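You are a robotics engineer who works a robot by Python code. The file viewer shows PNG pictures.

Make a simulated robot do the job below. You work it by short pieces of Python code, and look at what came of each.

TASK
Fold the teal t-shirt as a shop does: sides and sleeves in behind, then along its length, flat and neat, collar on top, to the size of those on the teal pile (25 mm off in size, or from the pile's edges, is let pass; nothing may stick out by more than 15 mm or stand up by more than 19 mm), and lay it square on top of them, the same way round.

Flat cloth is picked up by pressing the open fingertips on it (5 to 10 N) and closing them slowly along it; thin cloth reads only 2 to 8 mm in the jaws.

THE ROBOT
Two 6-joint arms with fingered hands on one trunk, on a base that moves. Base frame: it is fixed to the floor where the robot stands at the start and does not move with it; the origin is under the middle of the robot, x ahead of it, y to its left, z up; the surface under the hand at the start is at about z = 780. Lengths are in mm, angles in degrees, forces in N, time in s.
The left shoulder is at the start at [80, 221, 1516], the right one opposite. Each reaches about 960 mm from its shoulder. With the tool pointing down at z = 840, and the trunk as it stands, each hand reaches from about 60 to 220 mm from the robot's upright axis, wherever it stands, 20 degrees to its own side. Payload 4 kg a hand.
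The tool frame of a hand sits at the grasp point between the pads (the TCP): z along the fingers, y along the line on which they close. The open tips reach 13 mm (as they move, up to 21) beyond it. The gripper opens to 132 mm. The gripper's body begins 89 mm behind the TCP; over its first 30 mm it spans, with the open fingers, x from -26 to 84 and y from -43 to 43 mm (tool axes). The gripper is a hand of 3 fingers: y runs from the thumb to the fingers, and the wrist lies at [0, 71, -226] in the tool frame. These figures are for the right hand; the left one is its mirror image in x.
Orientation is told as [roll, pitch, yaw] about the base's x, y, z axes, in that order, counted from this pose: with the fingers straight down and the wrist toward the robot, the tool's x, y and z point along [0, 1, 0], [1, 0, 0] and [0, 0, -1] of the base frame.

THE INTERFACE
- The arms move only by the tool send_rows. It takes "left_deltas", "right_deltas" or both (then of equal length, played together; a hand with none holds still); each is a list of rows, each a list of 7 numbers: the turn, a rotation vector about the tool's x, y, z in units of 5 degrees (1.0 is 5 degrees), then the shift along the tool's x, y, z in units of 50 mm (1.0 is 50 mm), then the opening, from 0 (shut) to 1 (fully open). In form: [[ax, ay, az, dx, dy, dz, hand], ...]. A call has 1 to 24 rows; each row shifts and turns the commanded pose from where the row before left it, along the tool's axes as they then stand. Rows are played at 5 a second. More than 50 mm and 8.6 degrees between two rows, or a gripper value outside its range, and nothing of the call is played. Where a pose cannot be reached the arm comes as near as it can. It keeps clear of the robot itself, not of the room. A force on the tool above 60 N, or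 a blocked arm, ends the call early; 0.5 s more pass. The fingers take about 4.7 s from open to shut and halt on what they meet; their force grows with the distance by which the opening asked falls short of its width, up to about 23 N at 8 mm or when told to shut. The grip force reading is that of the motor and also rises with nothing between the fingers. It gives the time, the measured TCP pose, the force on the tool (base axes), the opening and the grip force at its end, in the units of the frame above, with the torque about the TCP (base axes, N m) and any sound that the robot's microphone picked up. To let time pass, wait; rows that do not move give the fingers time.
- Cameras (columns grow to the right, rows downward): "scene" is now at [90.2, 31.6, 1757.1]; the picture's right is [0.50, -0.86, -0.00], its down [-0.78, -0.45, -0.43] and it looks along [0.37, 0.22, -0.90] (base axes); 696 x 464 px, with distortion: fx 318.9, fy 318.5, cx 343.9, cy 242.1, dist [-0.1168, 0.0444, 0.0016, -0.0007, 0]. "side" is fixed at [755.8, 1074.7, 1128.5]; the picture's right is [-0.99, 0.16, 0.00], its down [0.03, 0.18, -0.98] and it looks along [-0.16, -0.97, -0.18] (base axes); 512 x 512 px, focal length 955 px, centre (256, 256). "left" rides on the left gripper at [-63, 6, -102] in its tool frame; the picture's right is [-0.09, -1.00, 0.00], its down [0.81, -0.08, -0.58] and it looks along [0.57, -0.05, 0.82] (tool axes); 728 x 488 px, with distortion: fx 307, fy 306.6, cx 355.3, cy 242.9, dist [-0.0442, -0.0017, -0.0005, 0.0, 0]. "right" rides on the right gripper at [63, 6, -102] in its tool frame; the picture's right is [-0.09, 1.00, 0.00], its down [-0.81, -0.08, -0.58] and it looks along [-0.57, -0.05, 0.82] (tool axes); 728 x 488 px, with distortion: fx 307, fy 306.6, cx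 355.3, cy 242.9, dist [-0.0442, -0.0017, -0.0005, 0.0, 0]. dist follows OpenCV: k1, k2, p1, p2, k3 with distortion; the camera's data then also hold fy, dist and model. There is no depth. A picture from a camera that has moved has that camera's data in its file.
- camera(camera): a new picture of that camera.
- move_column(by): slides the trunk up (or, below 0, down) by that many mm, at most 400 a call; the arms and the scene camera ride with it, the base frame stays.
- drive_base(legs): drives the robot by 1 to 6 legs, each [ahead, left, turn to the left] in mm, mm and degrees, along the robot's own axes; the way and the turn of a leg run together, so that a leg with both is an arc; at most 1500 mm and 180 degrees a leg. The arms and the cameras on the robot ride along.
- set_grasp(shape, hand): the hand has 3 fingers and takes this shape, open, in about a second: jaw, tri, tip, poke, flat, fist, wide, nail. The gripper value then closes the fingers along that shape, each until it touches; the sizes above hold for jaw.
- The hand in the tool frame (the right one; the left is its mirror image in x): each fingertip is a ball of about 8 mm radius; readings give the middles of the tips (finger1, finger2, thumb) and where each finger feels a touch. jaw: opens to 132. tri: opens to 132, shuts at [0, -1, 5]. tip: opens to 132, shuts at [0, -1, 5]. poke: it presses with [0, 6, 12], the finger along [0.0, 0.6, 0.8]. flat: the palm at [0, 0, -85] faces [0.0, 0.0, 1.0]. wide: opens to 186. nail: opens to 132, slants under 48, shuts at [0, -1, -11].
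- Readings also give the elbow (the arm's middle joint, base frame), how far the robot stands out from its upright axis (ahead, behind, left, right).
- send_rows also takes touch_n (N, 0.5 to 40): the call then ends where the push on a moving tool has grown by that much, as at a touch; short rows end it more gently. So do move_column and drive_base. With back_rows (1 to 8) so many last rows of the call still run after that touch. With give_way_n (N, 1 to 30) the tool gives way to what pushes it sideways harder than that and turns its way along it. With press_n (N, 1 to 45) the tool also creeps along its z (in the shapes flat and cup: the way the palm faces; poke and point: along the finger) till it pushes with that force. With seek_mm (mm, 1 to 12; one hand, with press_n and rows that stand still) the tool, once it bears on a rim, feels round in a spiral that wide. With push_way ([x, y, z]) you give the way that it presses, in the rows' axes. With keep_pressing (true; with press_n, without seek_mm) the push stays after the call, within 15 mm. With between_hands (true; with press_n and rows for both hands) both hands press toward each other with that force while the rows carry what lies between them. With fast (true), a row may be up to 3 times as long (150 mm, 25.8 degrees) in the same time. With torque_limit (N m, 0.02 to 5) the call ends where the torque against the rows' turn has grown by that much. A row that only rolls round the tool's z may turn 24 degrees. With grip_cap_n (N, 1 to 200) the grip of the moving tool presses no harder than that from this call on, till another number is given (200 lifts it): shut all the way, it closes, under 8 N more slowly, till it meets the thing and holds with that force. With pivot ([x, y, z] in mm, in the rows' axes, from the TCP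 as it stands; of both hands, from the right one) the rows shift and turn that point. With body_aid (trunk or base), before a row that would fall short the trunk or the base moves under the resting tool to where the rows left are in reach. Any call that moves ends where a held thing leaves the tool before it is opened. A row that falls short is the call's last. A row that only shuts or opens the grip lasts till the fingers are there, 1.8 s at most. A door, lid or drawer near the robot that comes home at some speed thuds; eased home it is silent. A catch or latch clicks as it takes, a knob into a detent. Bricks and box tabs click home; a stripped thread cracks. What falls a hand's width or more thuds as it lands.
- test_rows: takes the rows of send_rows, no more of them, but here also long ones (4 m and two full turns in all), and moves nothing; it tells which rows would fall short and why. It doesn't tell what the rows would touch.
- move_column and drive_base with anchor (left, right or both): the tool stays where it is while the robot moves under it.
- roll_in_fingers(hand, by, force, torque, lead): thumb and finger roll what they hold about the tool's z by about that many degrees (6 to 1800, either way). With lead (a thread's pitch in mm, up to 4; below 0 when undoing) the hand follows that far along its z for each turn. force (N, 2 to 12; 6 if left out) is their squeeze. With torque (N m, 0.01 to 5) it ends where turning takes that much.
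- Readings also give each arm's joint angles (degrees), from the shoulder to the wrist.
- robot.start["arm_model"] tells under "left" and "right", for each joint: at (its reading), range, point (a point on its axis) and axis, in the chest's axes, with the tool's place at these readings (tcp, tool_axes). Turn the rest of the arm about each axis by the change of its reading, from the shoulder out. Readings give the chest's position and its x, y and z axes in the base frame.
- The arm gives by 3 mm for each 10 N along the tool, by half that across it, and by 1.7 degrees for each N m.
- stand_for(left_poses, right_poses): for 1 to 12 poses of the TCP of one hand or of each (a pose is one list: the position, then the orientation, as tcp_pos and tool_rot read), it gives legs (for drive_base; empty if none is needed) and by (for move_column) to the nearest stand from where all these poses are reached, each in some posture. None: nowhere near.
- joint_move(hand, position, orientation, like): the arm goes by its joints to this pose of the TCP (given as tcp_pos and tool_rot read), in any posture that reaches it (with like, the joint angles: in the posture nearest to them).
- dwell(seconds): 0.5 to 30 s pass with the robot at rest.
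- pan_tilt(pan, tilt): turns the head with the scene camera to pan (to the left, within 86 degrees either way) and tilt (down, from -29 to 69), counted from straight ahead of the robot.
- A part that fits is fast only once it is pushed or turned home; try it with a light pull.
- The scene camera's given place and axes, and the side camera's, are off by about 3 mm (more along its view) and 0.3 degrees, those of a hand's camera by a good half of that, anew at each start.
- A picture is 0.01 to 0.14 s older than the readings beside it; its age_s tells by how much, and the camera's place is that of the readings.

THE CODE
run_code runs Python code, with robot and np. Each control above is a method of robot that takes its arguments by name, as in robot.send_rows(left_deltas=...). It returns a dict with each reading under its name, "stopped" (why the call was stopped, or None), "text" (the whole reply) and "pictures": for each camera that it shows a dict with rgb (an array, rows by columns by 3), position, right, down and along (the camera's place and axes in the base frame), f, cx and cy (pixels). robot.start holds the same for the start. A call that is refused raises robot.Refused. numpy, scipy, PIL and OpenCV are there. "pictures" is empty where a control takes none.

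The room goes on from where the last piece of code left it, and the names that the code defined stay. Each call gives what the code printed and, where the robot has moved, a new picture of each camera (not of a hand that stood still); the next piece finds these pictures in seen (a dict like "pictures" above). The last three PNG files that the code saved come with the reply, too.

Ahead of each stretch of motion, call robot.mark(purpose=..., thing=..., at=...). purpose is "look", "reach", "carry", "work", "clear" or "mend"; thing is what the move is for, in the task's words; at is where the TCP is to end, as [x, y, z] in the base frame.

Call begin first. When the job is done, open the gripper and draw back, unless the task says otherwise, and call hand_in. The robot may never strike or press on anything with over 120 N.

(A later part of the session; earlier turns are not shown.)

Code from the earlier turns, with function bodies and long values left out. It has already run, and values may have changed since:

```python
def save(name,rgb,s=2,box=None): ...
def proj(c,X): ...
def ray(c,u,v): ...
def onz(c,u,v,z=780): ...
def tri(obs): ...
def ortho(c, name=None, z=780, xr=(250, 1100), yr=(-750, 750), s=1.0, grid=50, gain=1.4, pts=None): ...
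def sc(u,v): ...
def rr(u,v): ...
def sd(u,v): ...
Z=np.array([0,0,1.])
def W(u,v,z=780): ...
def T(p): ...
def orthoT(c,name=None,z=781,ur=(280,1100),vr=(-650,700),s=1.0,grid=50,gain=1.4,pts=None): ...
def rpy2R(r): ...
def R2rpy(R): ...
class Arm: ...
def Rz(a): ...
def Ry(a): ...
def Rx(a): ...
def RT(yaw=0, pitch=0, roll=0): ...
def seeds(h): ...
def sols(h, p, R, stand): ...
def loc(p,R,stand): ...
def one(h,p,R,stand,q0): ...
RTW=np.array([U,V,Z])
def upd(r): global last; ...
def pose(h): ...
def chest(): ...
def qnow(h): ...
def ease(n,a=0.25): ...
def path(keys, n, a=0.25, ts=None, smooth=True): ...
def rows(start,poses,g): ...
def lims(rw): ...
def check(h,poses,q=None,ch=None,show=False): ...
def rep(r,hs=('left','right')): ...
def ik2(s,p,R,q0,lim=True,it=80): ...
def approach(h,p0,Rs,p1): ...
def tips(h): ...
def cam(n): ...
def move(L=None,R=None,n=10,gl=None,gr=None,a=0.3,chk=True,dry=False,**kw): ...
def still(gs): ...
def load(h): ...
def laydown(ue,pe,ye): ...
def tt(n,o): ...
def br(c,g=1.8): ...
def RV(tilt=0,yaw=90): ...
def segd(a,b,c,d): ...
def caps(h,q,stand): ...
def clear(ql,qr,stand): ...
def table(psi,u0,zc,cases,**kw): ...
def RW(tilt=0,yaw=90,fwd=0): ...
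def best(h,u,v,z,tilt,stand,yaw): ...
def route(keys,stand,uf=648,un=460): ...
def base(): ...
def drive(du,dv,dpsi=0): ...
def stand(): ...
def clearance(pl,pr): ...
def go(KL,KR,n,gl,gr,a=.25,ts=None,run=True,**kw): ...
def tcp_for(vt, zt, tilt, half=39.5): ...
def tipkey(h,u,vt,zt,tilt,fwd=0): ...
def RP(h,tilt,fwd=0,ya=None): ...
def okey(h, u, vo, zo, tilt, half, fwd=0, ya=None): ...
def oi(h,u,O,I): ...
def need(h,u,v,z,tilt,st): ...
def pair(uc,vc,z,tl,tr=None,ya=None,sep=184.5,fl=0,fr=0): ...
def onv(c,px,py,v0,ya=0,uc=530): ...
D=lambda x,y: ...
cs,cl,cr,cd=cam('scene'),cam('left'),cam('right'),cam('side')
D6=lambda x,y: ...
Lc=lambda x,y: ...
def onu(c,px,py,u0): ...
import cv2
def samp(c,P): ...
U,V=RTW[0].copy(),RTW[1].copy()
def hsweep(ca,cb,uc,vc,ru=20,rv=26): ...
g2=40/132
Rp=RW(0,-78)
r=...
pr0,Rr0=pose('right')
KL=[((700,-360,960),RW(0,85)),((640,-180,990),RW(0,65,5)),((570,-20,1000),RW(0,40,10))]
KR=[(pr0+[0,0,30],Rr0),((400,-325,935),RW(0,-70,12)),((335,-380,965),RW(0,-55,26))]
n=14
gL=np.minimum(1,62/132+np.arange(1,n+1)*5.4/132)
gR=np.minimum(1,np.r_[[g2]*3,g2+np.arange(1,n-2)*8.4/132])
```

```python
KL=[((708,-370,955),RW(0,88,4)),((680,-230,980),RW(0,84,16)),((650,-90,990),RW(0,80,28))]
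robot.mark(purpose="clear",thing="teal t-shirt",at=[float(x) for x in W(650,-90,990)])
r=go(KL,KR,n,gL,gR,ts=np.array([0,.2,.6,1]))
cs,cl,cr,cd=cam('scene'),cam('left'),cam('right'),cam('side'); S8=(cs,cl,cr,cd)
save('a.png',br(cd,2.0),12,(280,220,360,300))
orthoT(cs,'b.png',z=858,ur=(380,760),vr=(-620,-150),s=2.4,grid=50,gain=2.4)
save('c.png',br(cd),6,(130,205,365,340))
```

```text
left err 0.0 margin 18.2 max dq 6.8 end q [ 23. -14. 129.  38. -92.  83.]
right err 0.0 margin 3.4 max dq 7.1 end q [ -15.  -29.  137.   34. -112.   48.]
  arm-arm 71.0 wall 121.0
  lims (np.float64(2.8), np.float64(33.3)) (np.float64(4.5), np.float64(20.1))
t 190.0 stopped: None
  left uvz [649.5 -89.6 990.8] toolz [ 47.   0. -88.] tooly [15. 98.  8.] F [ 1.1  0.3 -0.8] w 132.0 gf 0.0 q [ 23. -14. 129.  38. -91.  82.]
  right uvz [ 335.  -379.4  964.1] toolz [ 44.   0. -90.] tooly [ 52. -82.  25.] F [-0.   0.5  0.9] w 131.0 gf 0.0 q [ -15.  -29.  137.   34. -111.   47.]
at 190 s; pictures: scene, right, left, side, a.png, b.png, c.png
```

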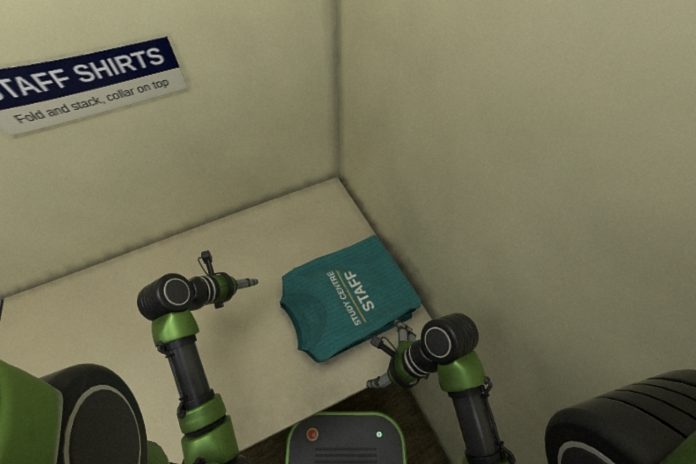

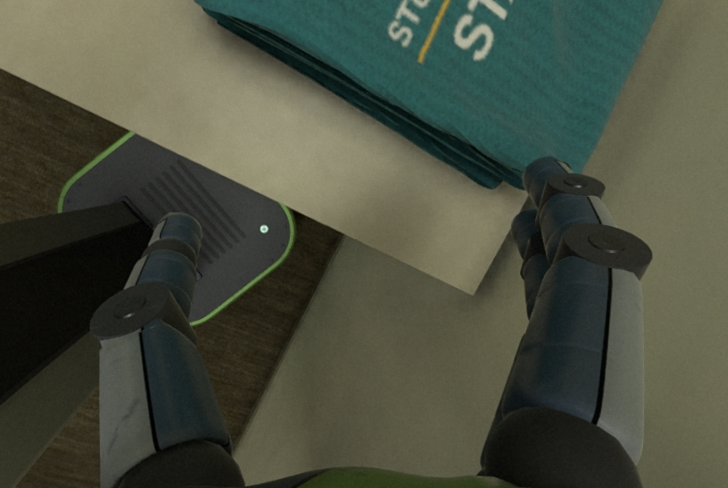

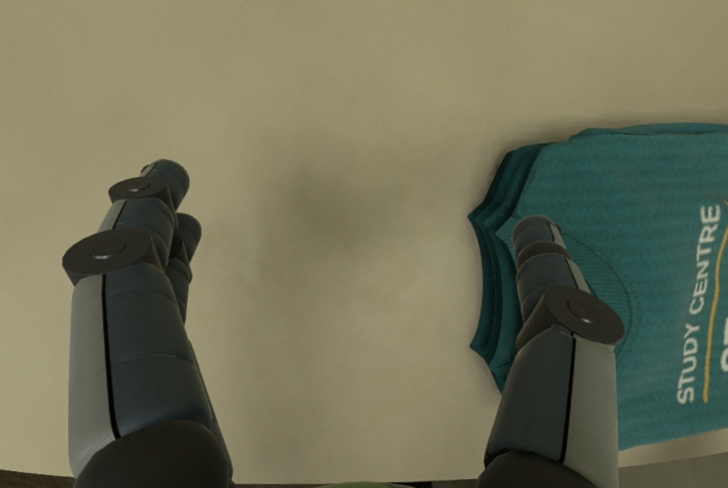

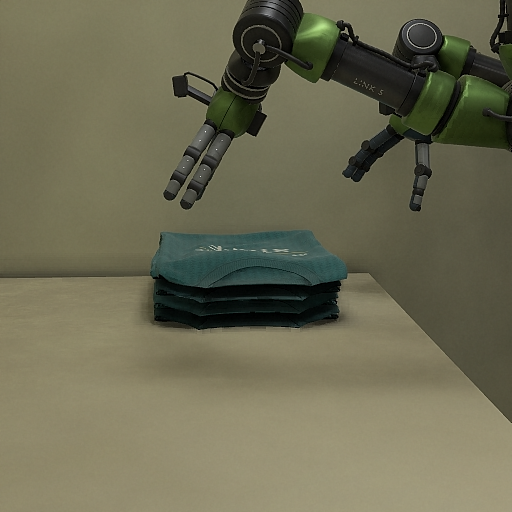

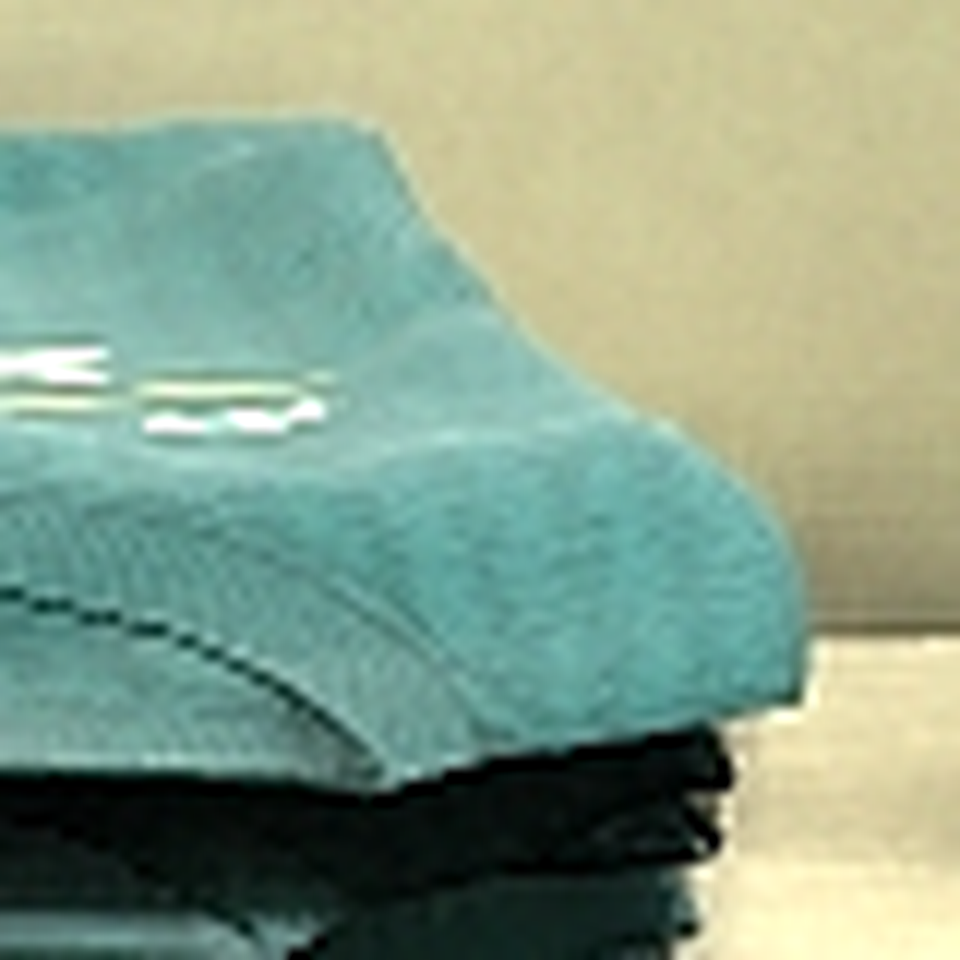

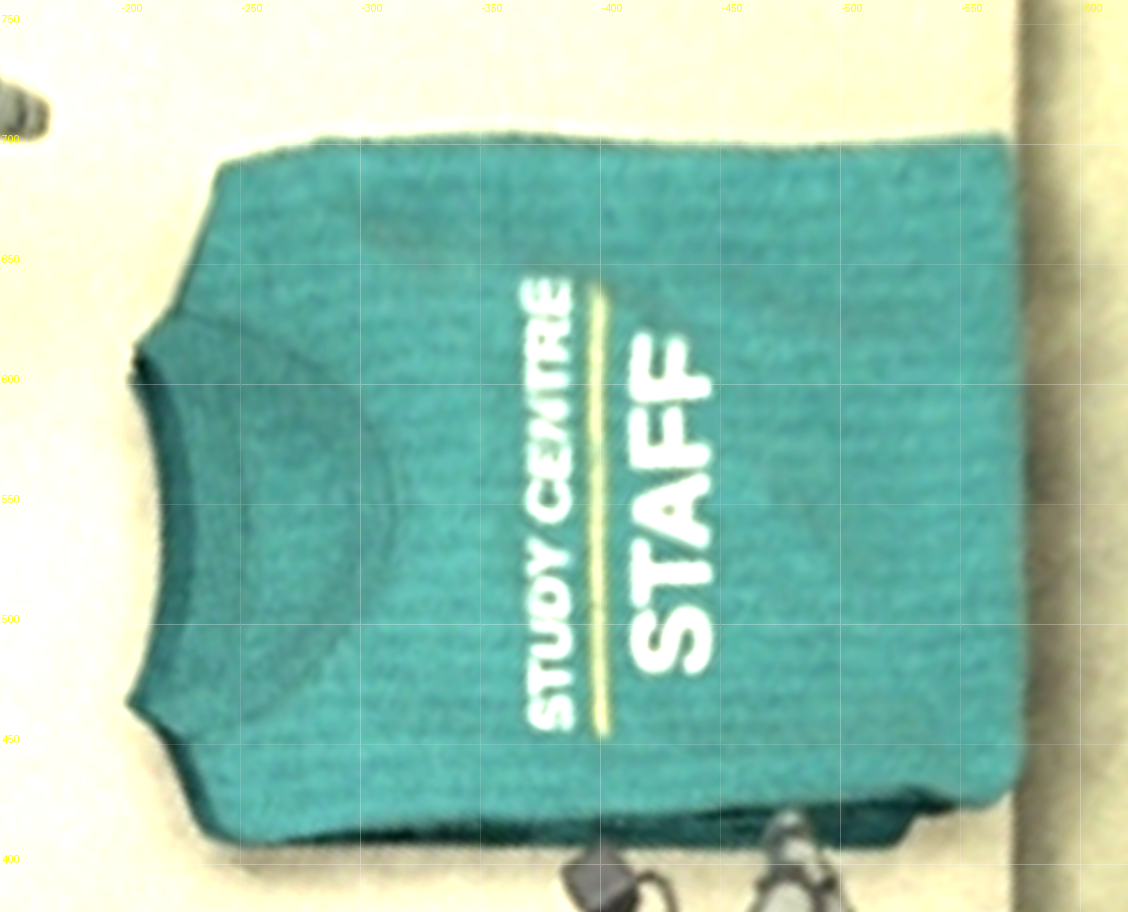

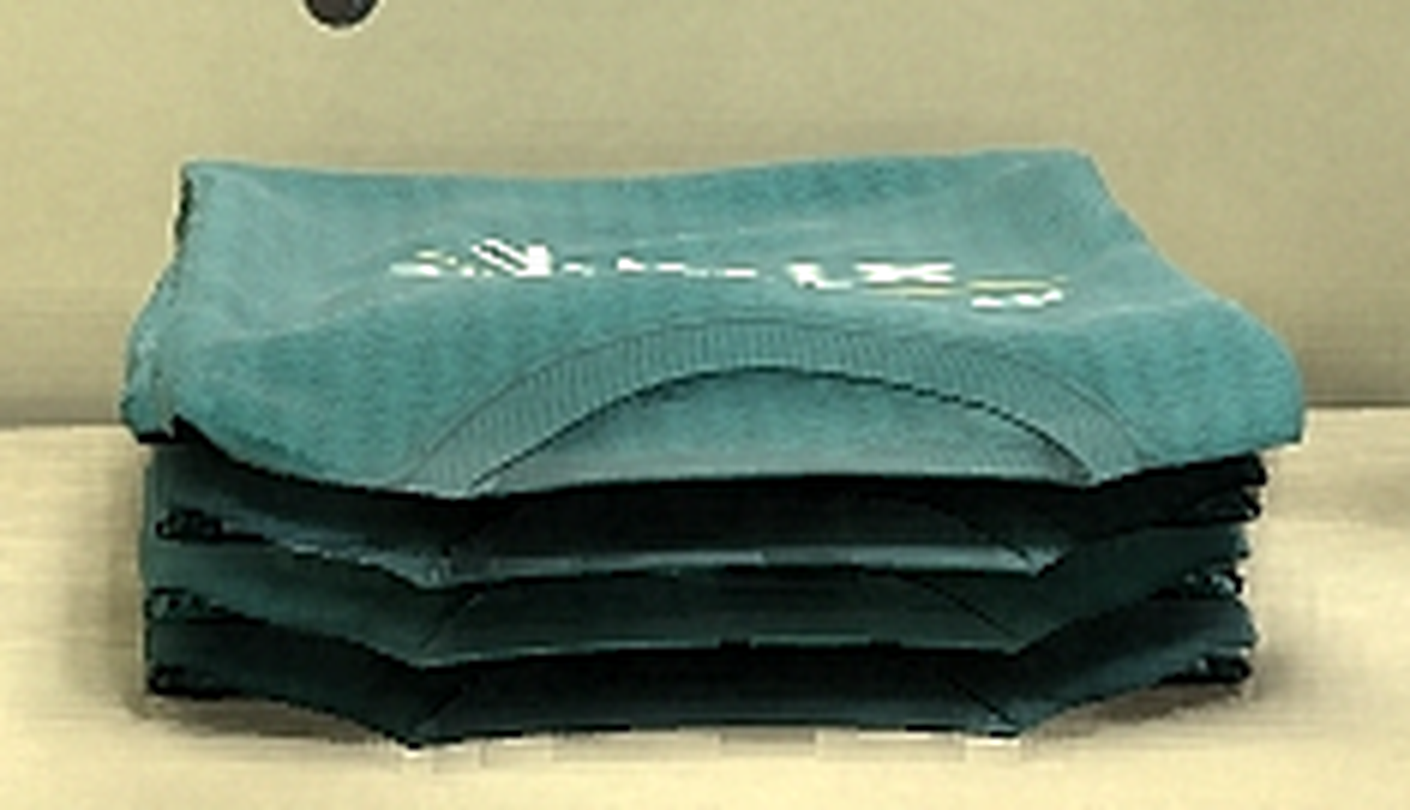

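```python
def edges_side(c,y):
    row=c['rgb'][y].astype(float); rr=row[:,0]
    bgL=np.median(rr[135:143]); bgR=np.median(rr[354:360]); out=[]
    x=143
    while rr[x]>0.6*bgL+8: x+=1
    fg=np.median(rr[x+1:x+4]); xl=x+1-0.5-np.clip((bgL-rr[x-2:x+1])/(bgL-fg),0,1).sum()
    x=354
    while rr[x]>0.6*bgR+8: x-=1
    fg=np.median(rr[x-3:x]); xr=x-1+0.5+np.clip((bgR-rr[x:x+3])/(bgR-fg),0,1).sum()
    return xl,xr
for y in list(range(258,322,3)):
    xl,xr=edges_side(cd,y); print(y,round(xl,1),round(xr,1),'far u',[round(onv(cd,xl,y,v)[0]) for v in(-245,-300,-360)],'near u',[round(onv(cd,xr,y,v)[0]) for v in(-235,-250,-270)],'z',round(onv(cd,xr,y,-250)[2]))
orthoT(cr,'a.png',z=850,ur=(380,560),vr=(-620,-200),s=3,grid=25,gain=2.4)
orthoT(cl,'b.png',z=848,ur=(380,760),vr=(-420,-150),s=3,grid=25,gain=2.4)
save('c.png',br(cr,2.6),3.5,(180,0,600,220))
```

```text
258 152.1 337.0 far u [706, 708, 710] near u [435, 432, 429] z 872
261 150.5 341.2 far u [708, 710, 713] near u [428, 426, 422] z 868
264 150.2 344.5 far u [709, 711, 713] near u [423, 421, 417] z 863
267 150.3 343.2 far u [709, 711, 713] near u [425, 423, 419] z 858
270 150.1 327.7 far u [709, 711, 713] near u [448, 446, 443] z 854
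273 149.6 347.4 far u [710, 712, 714] near u [419, 416, 413] z 849
276 151.0 346.8 far u [708, 710, 712] near u [420, 417, 413] z 845
279 154.2 342.7 far u [703, 705, 707] near u [426, 423, 420] z 840
282 152.2 340.3 far u [707, 708, 711] near u [429, 427, 423] z 836
285 151.2 340.6 far u [708, 710, 712] near u [429, 426, 423] z 831
288 149.4 339.1 far u [711, 713, 715] near u [431, 428, 425] z 826
291 149.5 338.5 far u [711, 713, 715] near u [432, 429, 426] z 822
294 150.0 337.2 far u [710, 712, 714] near u [434, 431, 428] z 817
297 147.2 338.1 far u [714, 717, 719] near u [432, 430, 426] z 813
300 151.9 335.8 far u [708, 710, 712] near u [436, 433, 430] z 808
303 146.3 336.8 far u [716, 718, 721] near u [434, 431, 428] z 803
306 146.2 337.9 far u [716, 718, 721] near u [432, 430, 426] z 799
309 148.0 338.7 far u [714, 716, 718] near u [431, 428, 425] z 794
312 146.3 339.0 far u [716, 718, 721] near u [430, 428, 425] z 789
315 147.9 344.1 far u [714, 716, 718] near u [423, 420, 417] z 785
318 148.2 343.0 far u [713, 716, 718] near u [424, 422, 418] z 780
321 148.8 340.9 far u [713, 715, 717] near u [427, 425, 421] z 775
at 190 s; pictures: a.png, b.png, c.png
```

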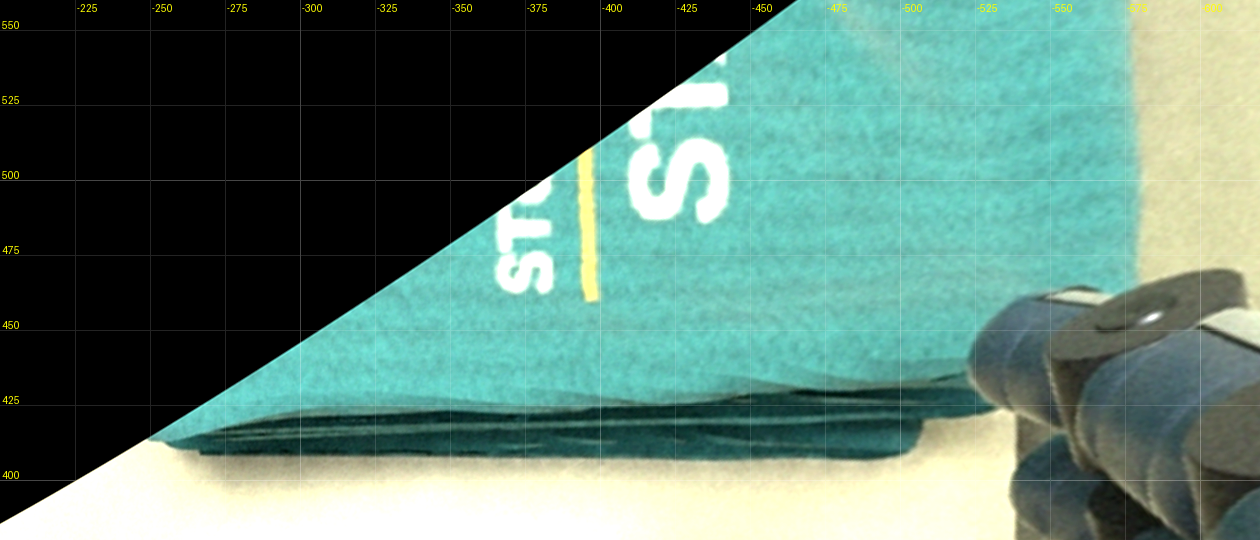

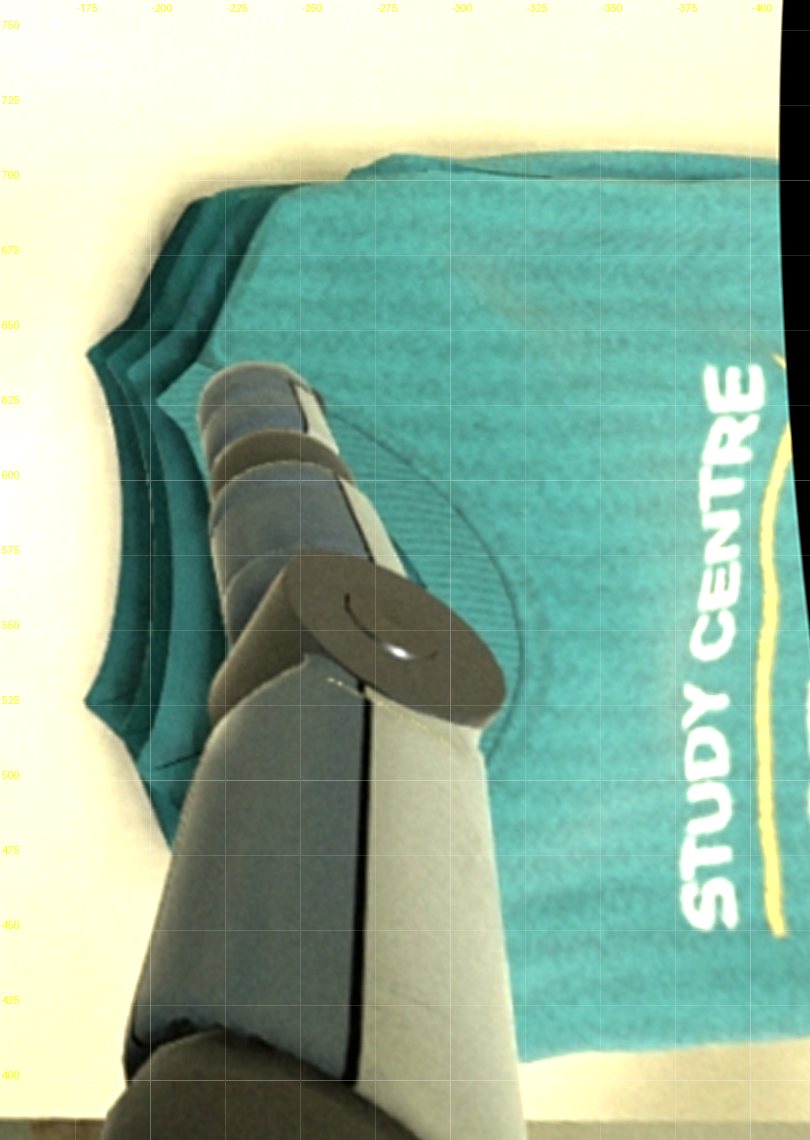

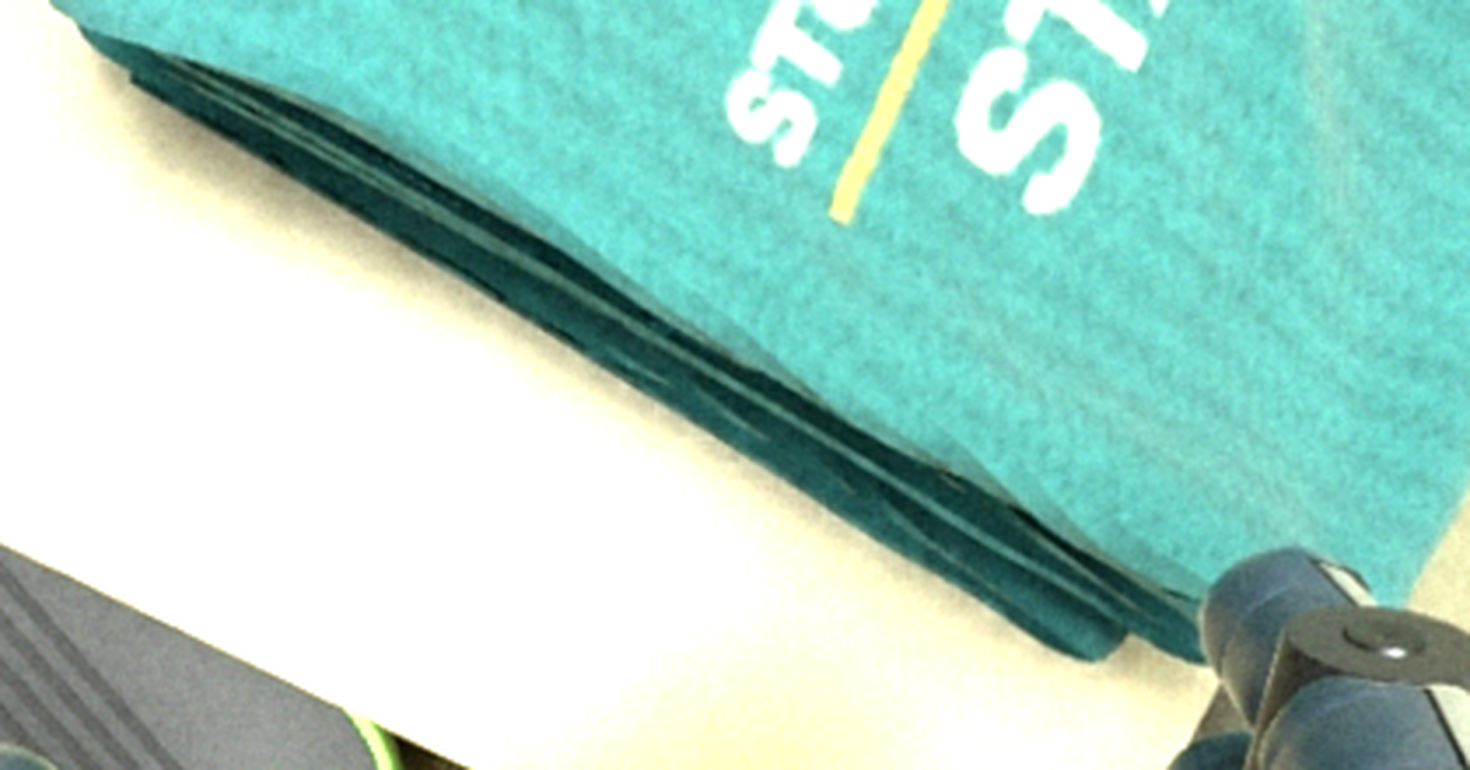

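```python
robot.mark(purpose="reach",thing="teal t-shirt",at=[float(x) for x in W(394,-293,856)])
g3=56/132; Rn=RW(0,-96.5)
n=14
r=move(R=[((372,-325,905),RW(0,-80,10)),((388,-296,866),RW(0,-94,2)),((396,-293,856),Rn)],n=n,gr=np.maximum(g3,1-np.arange(1,n+1)*6.5/132),a=.25)
if r['stopped'] is None:
    robot.mark(purpose="work",thing="teal t-shirt",at=[float(x) for x in W(422,-293,856)])
    r=move(R=[((422,-293,856),Rn)],n=7,gr=g3,a=.3)
cs,cr,cd=cam('scene'),cam('right'),cam('side')
orthoT(cs,'b.png',z=858,ur=(380,760),vr=(-620,-150),s=2.4,grid=50,gain=2.4)
save('c.png',br(cd),6,(130,205,365,340))
```

```text
right err 0.0 margin 3.6 max dq 5.7 end q [-33. -12. 108.  39. -86. 104.]
  lims (np.float64(4.3), np.float64(13.7))
t 193.4 stopped: None
  left uvz [650.3 -90.2 990. ] toolz [ 47.   0. -88.] tooly [15. 98.  8.] F [ 0.9  0.5 -0.7] w 132.0 gf 0.0 q [ 23. -14. 129.  38. -91.  82.]
  right uvz [ 396.7 -293.6  856. ] toolz [   0.   -0. -100.] tooly [-11. -99.   0.] F [-0.3 -0.2 -0.1] w 55.4 gf 0.0 q [-33. -12. 107.  39. -86. 103.]
right err 0.0 margin 28.4 max dq 0.7 end q [-33.  -8. 104.  39. -87. 104.]
  lims (np.float64(0.0), np.float64(4.6))
t 195.2 stopped: None
  left uvz [650.5 -90.1 989.9] toolz [ 47.   0. -88.] tooly [15. 98.  8.] F [ 0.9  0.5 -1. ] w 132.0 gf 0.1 q [ 23. -14. 129.  38. -91.  82.]
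  right uvz [ 421.4 -293.2  855.9] toolz [   0.   -0. -100.] tooly [-11. -99.   0.] F [-0.2  0.1 -0.2] w 55.7 gf 0.0 q [-33.  -8. 104.  39. -86. 103.]
at 195 s; pictures: scene, right, side, b.png, c.png
```

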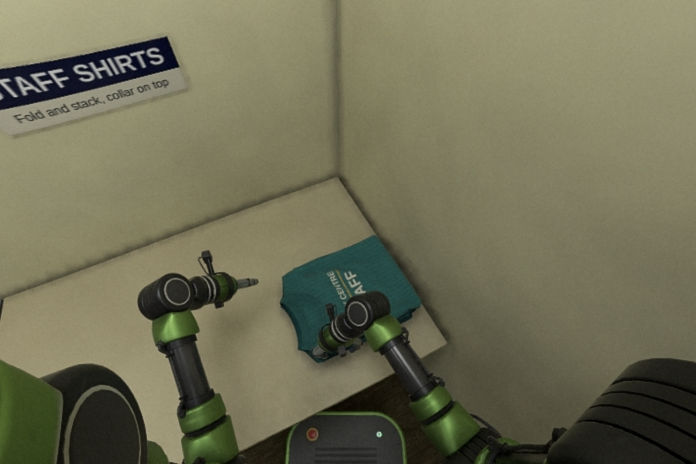

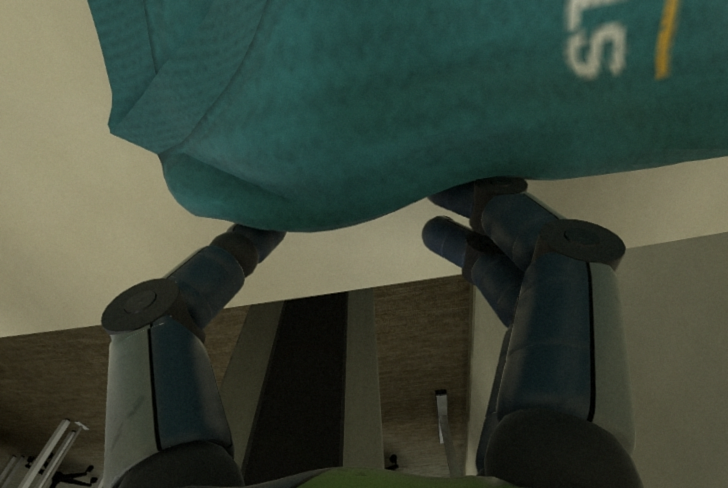

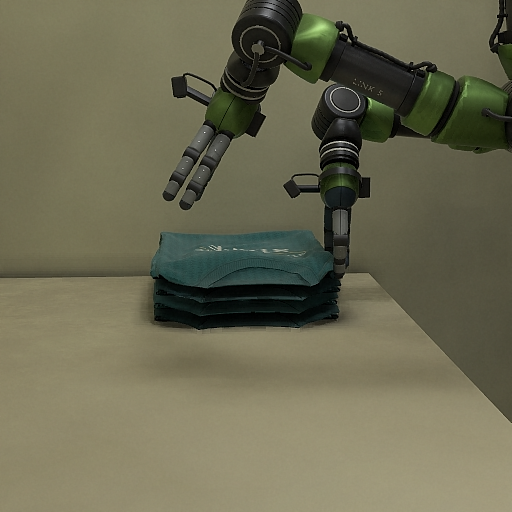

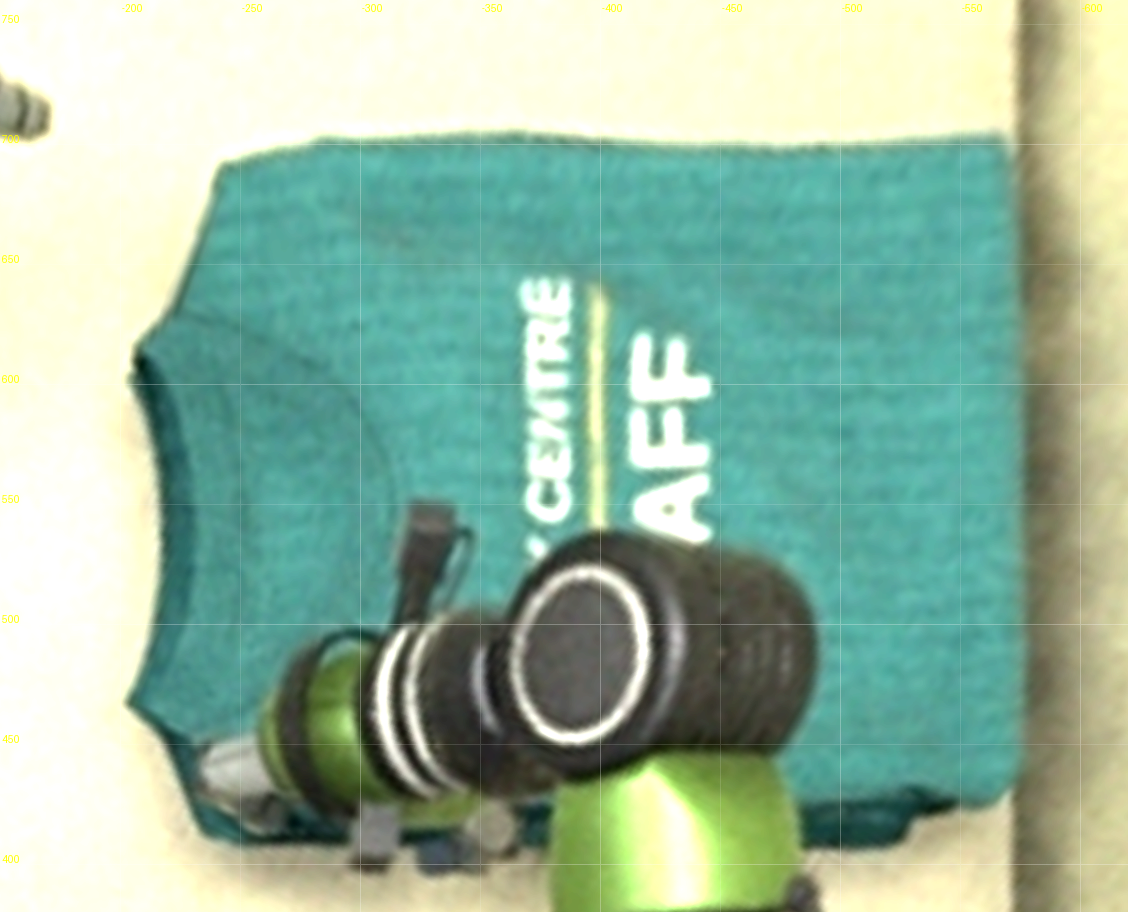

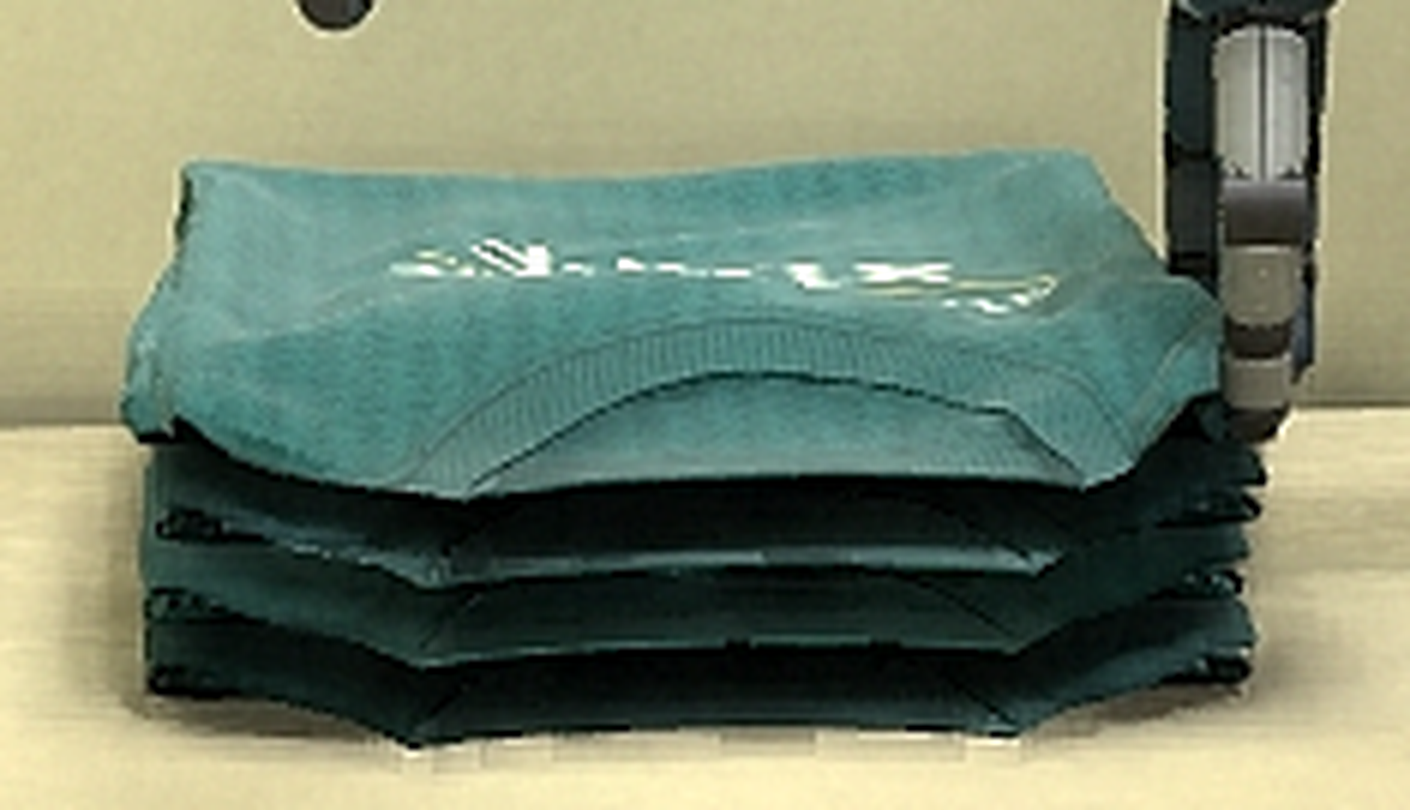

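```python
def fkey(u,v,z,tilt=-13,yaw=73,half=74):
    R=Rz(yaw-90)@RW(tilt,90); return (np.array([u,v,z],float)-R@np.array([0,half,4.7]),R)
k1,k2,k3=fkey(662,-205,905),fkey(663,-243,866),fkey(663,-243,846)
print(k2[0],k3[0])
robot.mark(purpose="reach",thing="teal t-shirt",at=[float(x) for x in W(*fkey(663,-243,851)[0])])
pl=path([pose('left'),k1,k2],12,a=.3); check('left',pl); clearance(pl,[pose('right')]*12)
rw=rows(pose('left'),pl,1.0); print(lims(rw)); t=robot.test_rows(left_deltas=rw)['text']; print(t[:200])
print('lowest thumb z on the way',min((p+R@np.array([0,-75,4.]))[2] for p,R in pl))
if t.startswith('every row'):
    r=rep(robot.send_rows(left_deltas=rw),('left',))
    if r['stopped'] is None:
        r=rep(robot.send_rows(left_deltas=rows(pose('left'),path([pose('left'),k3],7,a=0),1.0),touch_n=3),('left',)); print(tips('left'))
cs,cl,cd=cam('scene'),cam('left'),cam('side')
save('a.png',br(cl,2.2),2,None)
save('c.png',br(cd),6,(130,205,365,340))
```

```text
[ 642.2 -310.9  887.2] [ 642.2 -310.9  867.2]
left err 0.0 margin 18.8 max dq 6.1 end q [  0.   9.  87.  52. -86. 100.]
  arm-arm 95.0 wall 168.0
(np.float64(4.7), np.float64(27.2))
every row is in reach
left fingertips at the last pose, as now bent (base frame): [[650.0, -305.0, 866.0], [627.0, -296.0, 866.0], [584.0, -435.0, 901.0]]
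lowest thumb z on the way 900.1997661425854
t 198.2 stopped: None
  left uvz [ 642.2 -311.1  886.9] toolz [ -7. -21. -97.] tooly [ 28.  93. -22.] F [-0.2  0.5  0.1] w 132.0 gf 0.0 q [  0.   9.  87.  52. -86. 100.]
t 200.4 stopped: stopped in row 7 (left hand): the force on the tool changed by as much as was asked; the commanded pose now lies on the row's line, as far along as the tool got
  left uvz [ 642.2 -310.8  870.8] toolz [ -7. -21. -97.] tooly [ 28.  93. -22.] F [-0.3 -0.2  1. ] w 132.0 gf 0.2 q [  0.   9.  84.  52. -84.  98.]
[array([ 674.3, -247. ,  849.7]), array([ 651.7, -239.4,  849.4]), array([ 621. , -381.6,  883.1])]
at 200 s; pictures: scene, left, side, a.png, c.png
```

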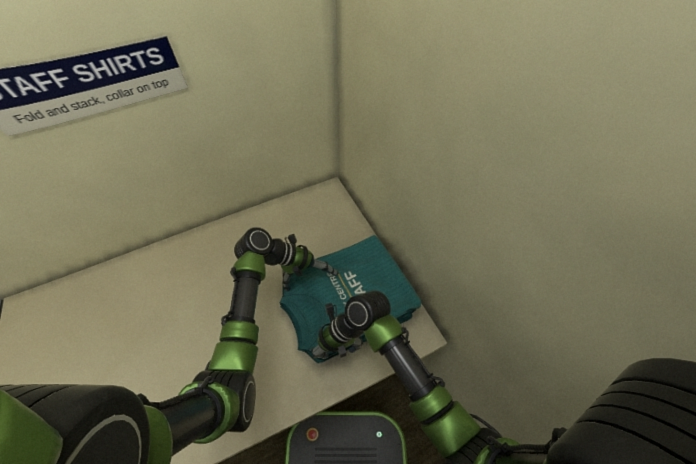

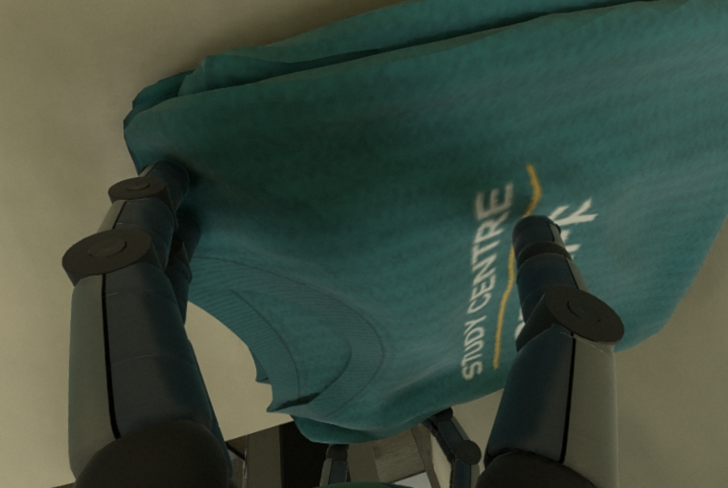

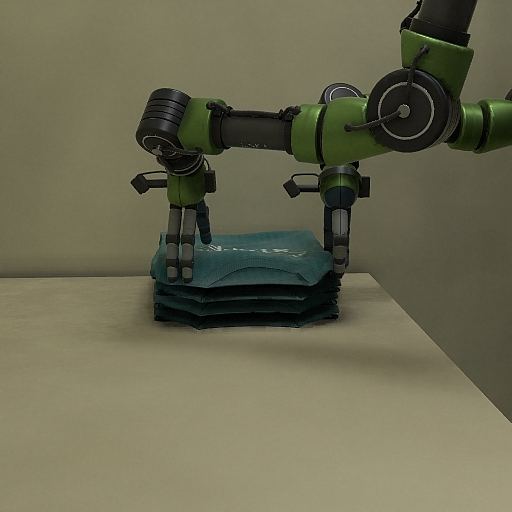

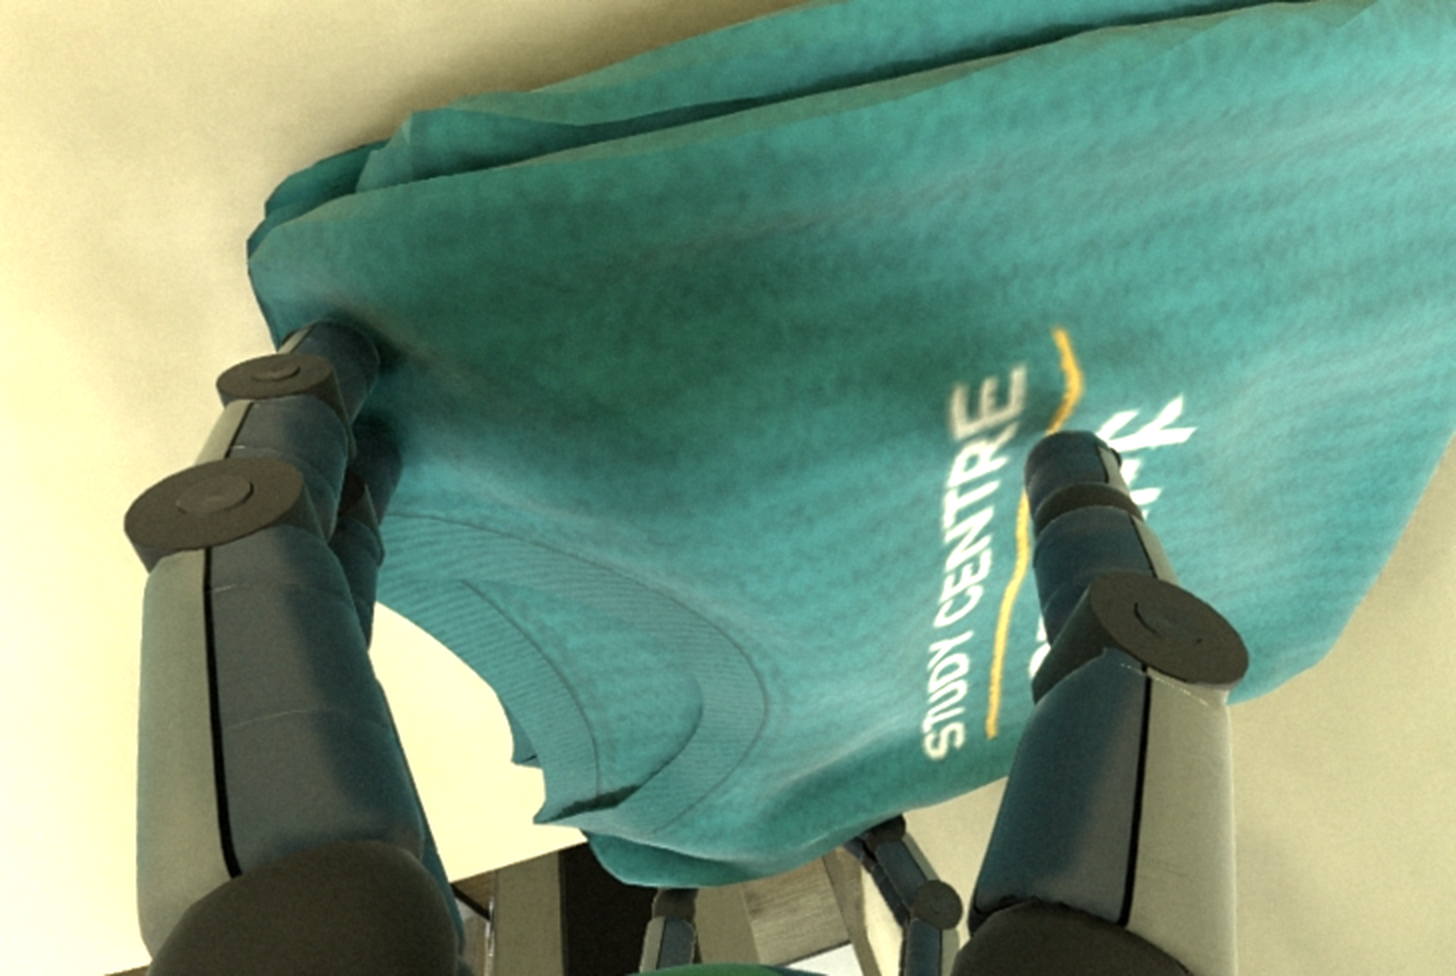

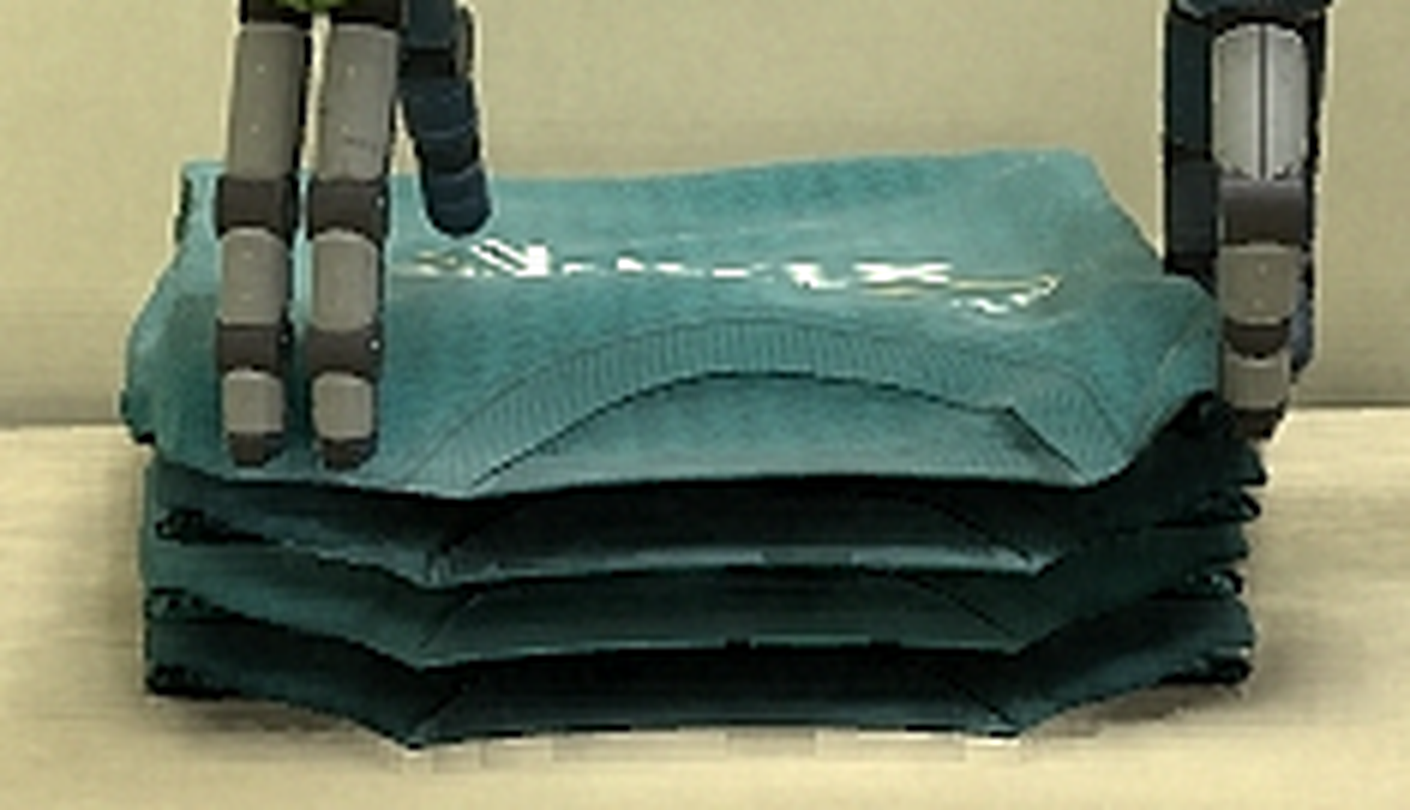

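```python
pl0,Rl0=pose('left')
robot.mark(purpose="work",thing="teal t-shirt",at=[float(x) for x in W(*(pl0+[12.5,2,-0.6]))])
r=move(L=[(pl0+[1.5,0,-0.6],Rl0),(pl0+[12.5,2,-0.6],Rl0)],n=6,gl=1.0,a=.3)
cs,cl,cr,cd=cam('scene'),cam('left'),cam('right'),cam('side')
save('a.png',br(cr,2.2),2,None)
orthoT(cs,'b.png',z=858,ur=(380,760),vr=(-620,-150),s=2.4,grid=50,gain=2.4)
save('c.png',br(cd),6,(130,205,365,340))
```

```text
left err 0.0 margin 30.1 max dq 0.5 end q [  1.  10.  82.  52. -85.  97.]
  lims (np.float64(0.0), np.float64(2.7))
t 202.1 stopped: None
  left uvz [ 654.1 -308.5  870. ] toolz [ -7. -21. -97.] tooly [ 28.  93. -22.] F [-1.6 -0.5  1.4] w 132.0 gf 0.1 q [  1.  10.  82.  52. -85.  97.]
  right uvz [ 421.8 -293.6  856.5] toolz [   0.   -0. -100.] tooly [-11. -99.   0.] F [-0.3  0.2 -0.1] w 55.7 gf 0.0 q [-33.  -8. 104.  39. -86. 103.]
at 202 s; pictures: scene, left, side, a.png, b.png, c.png
```

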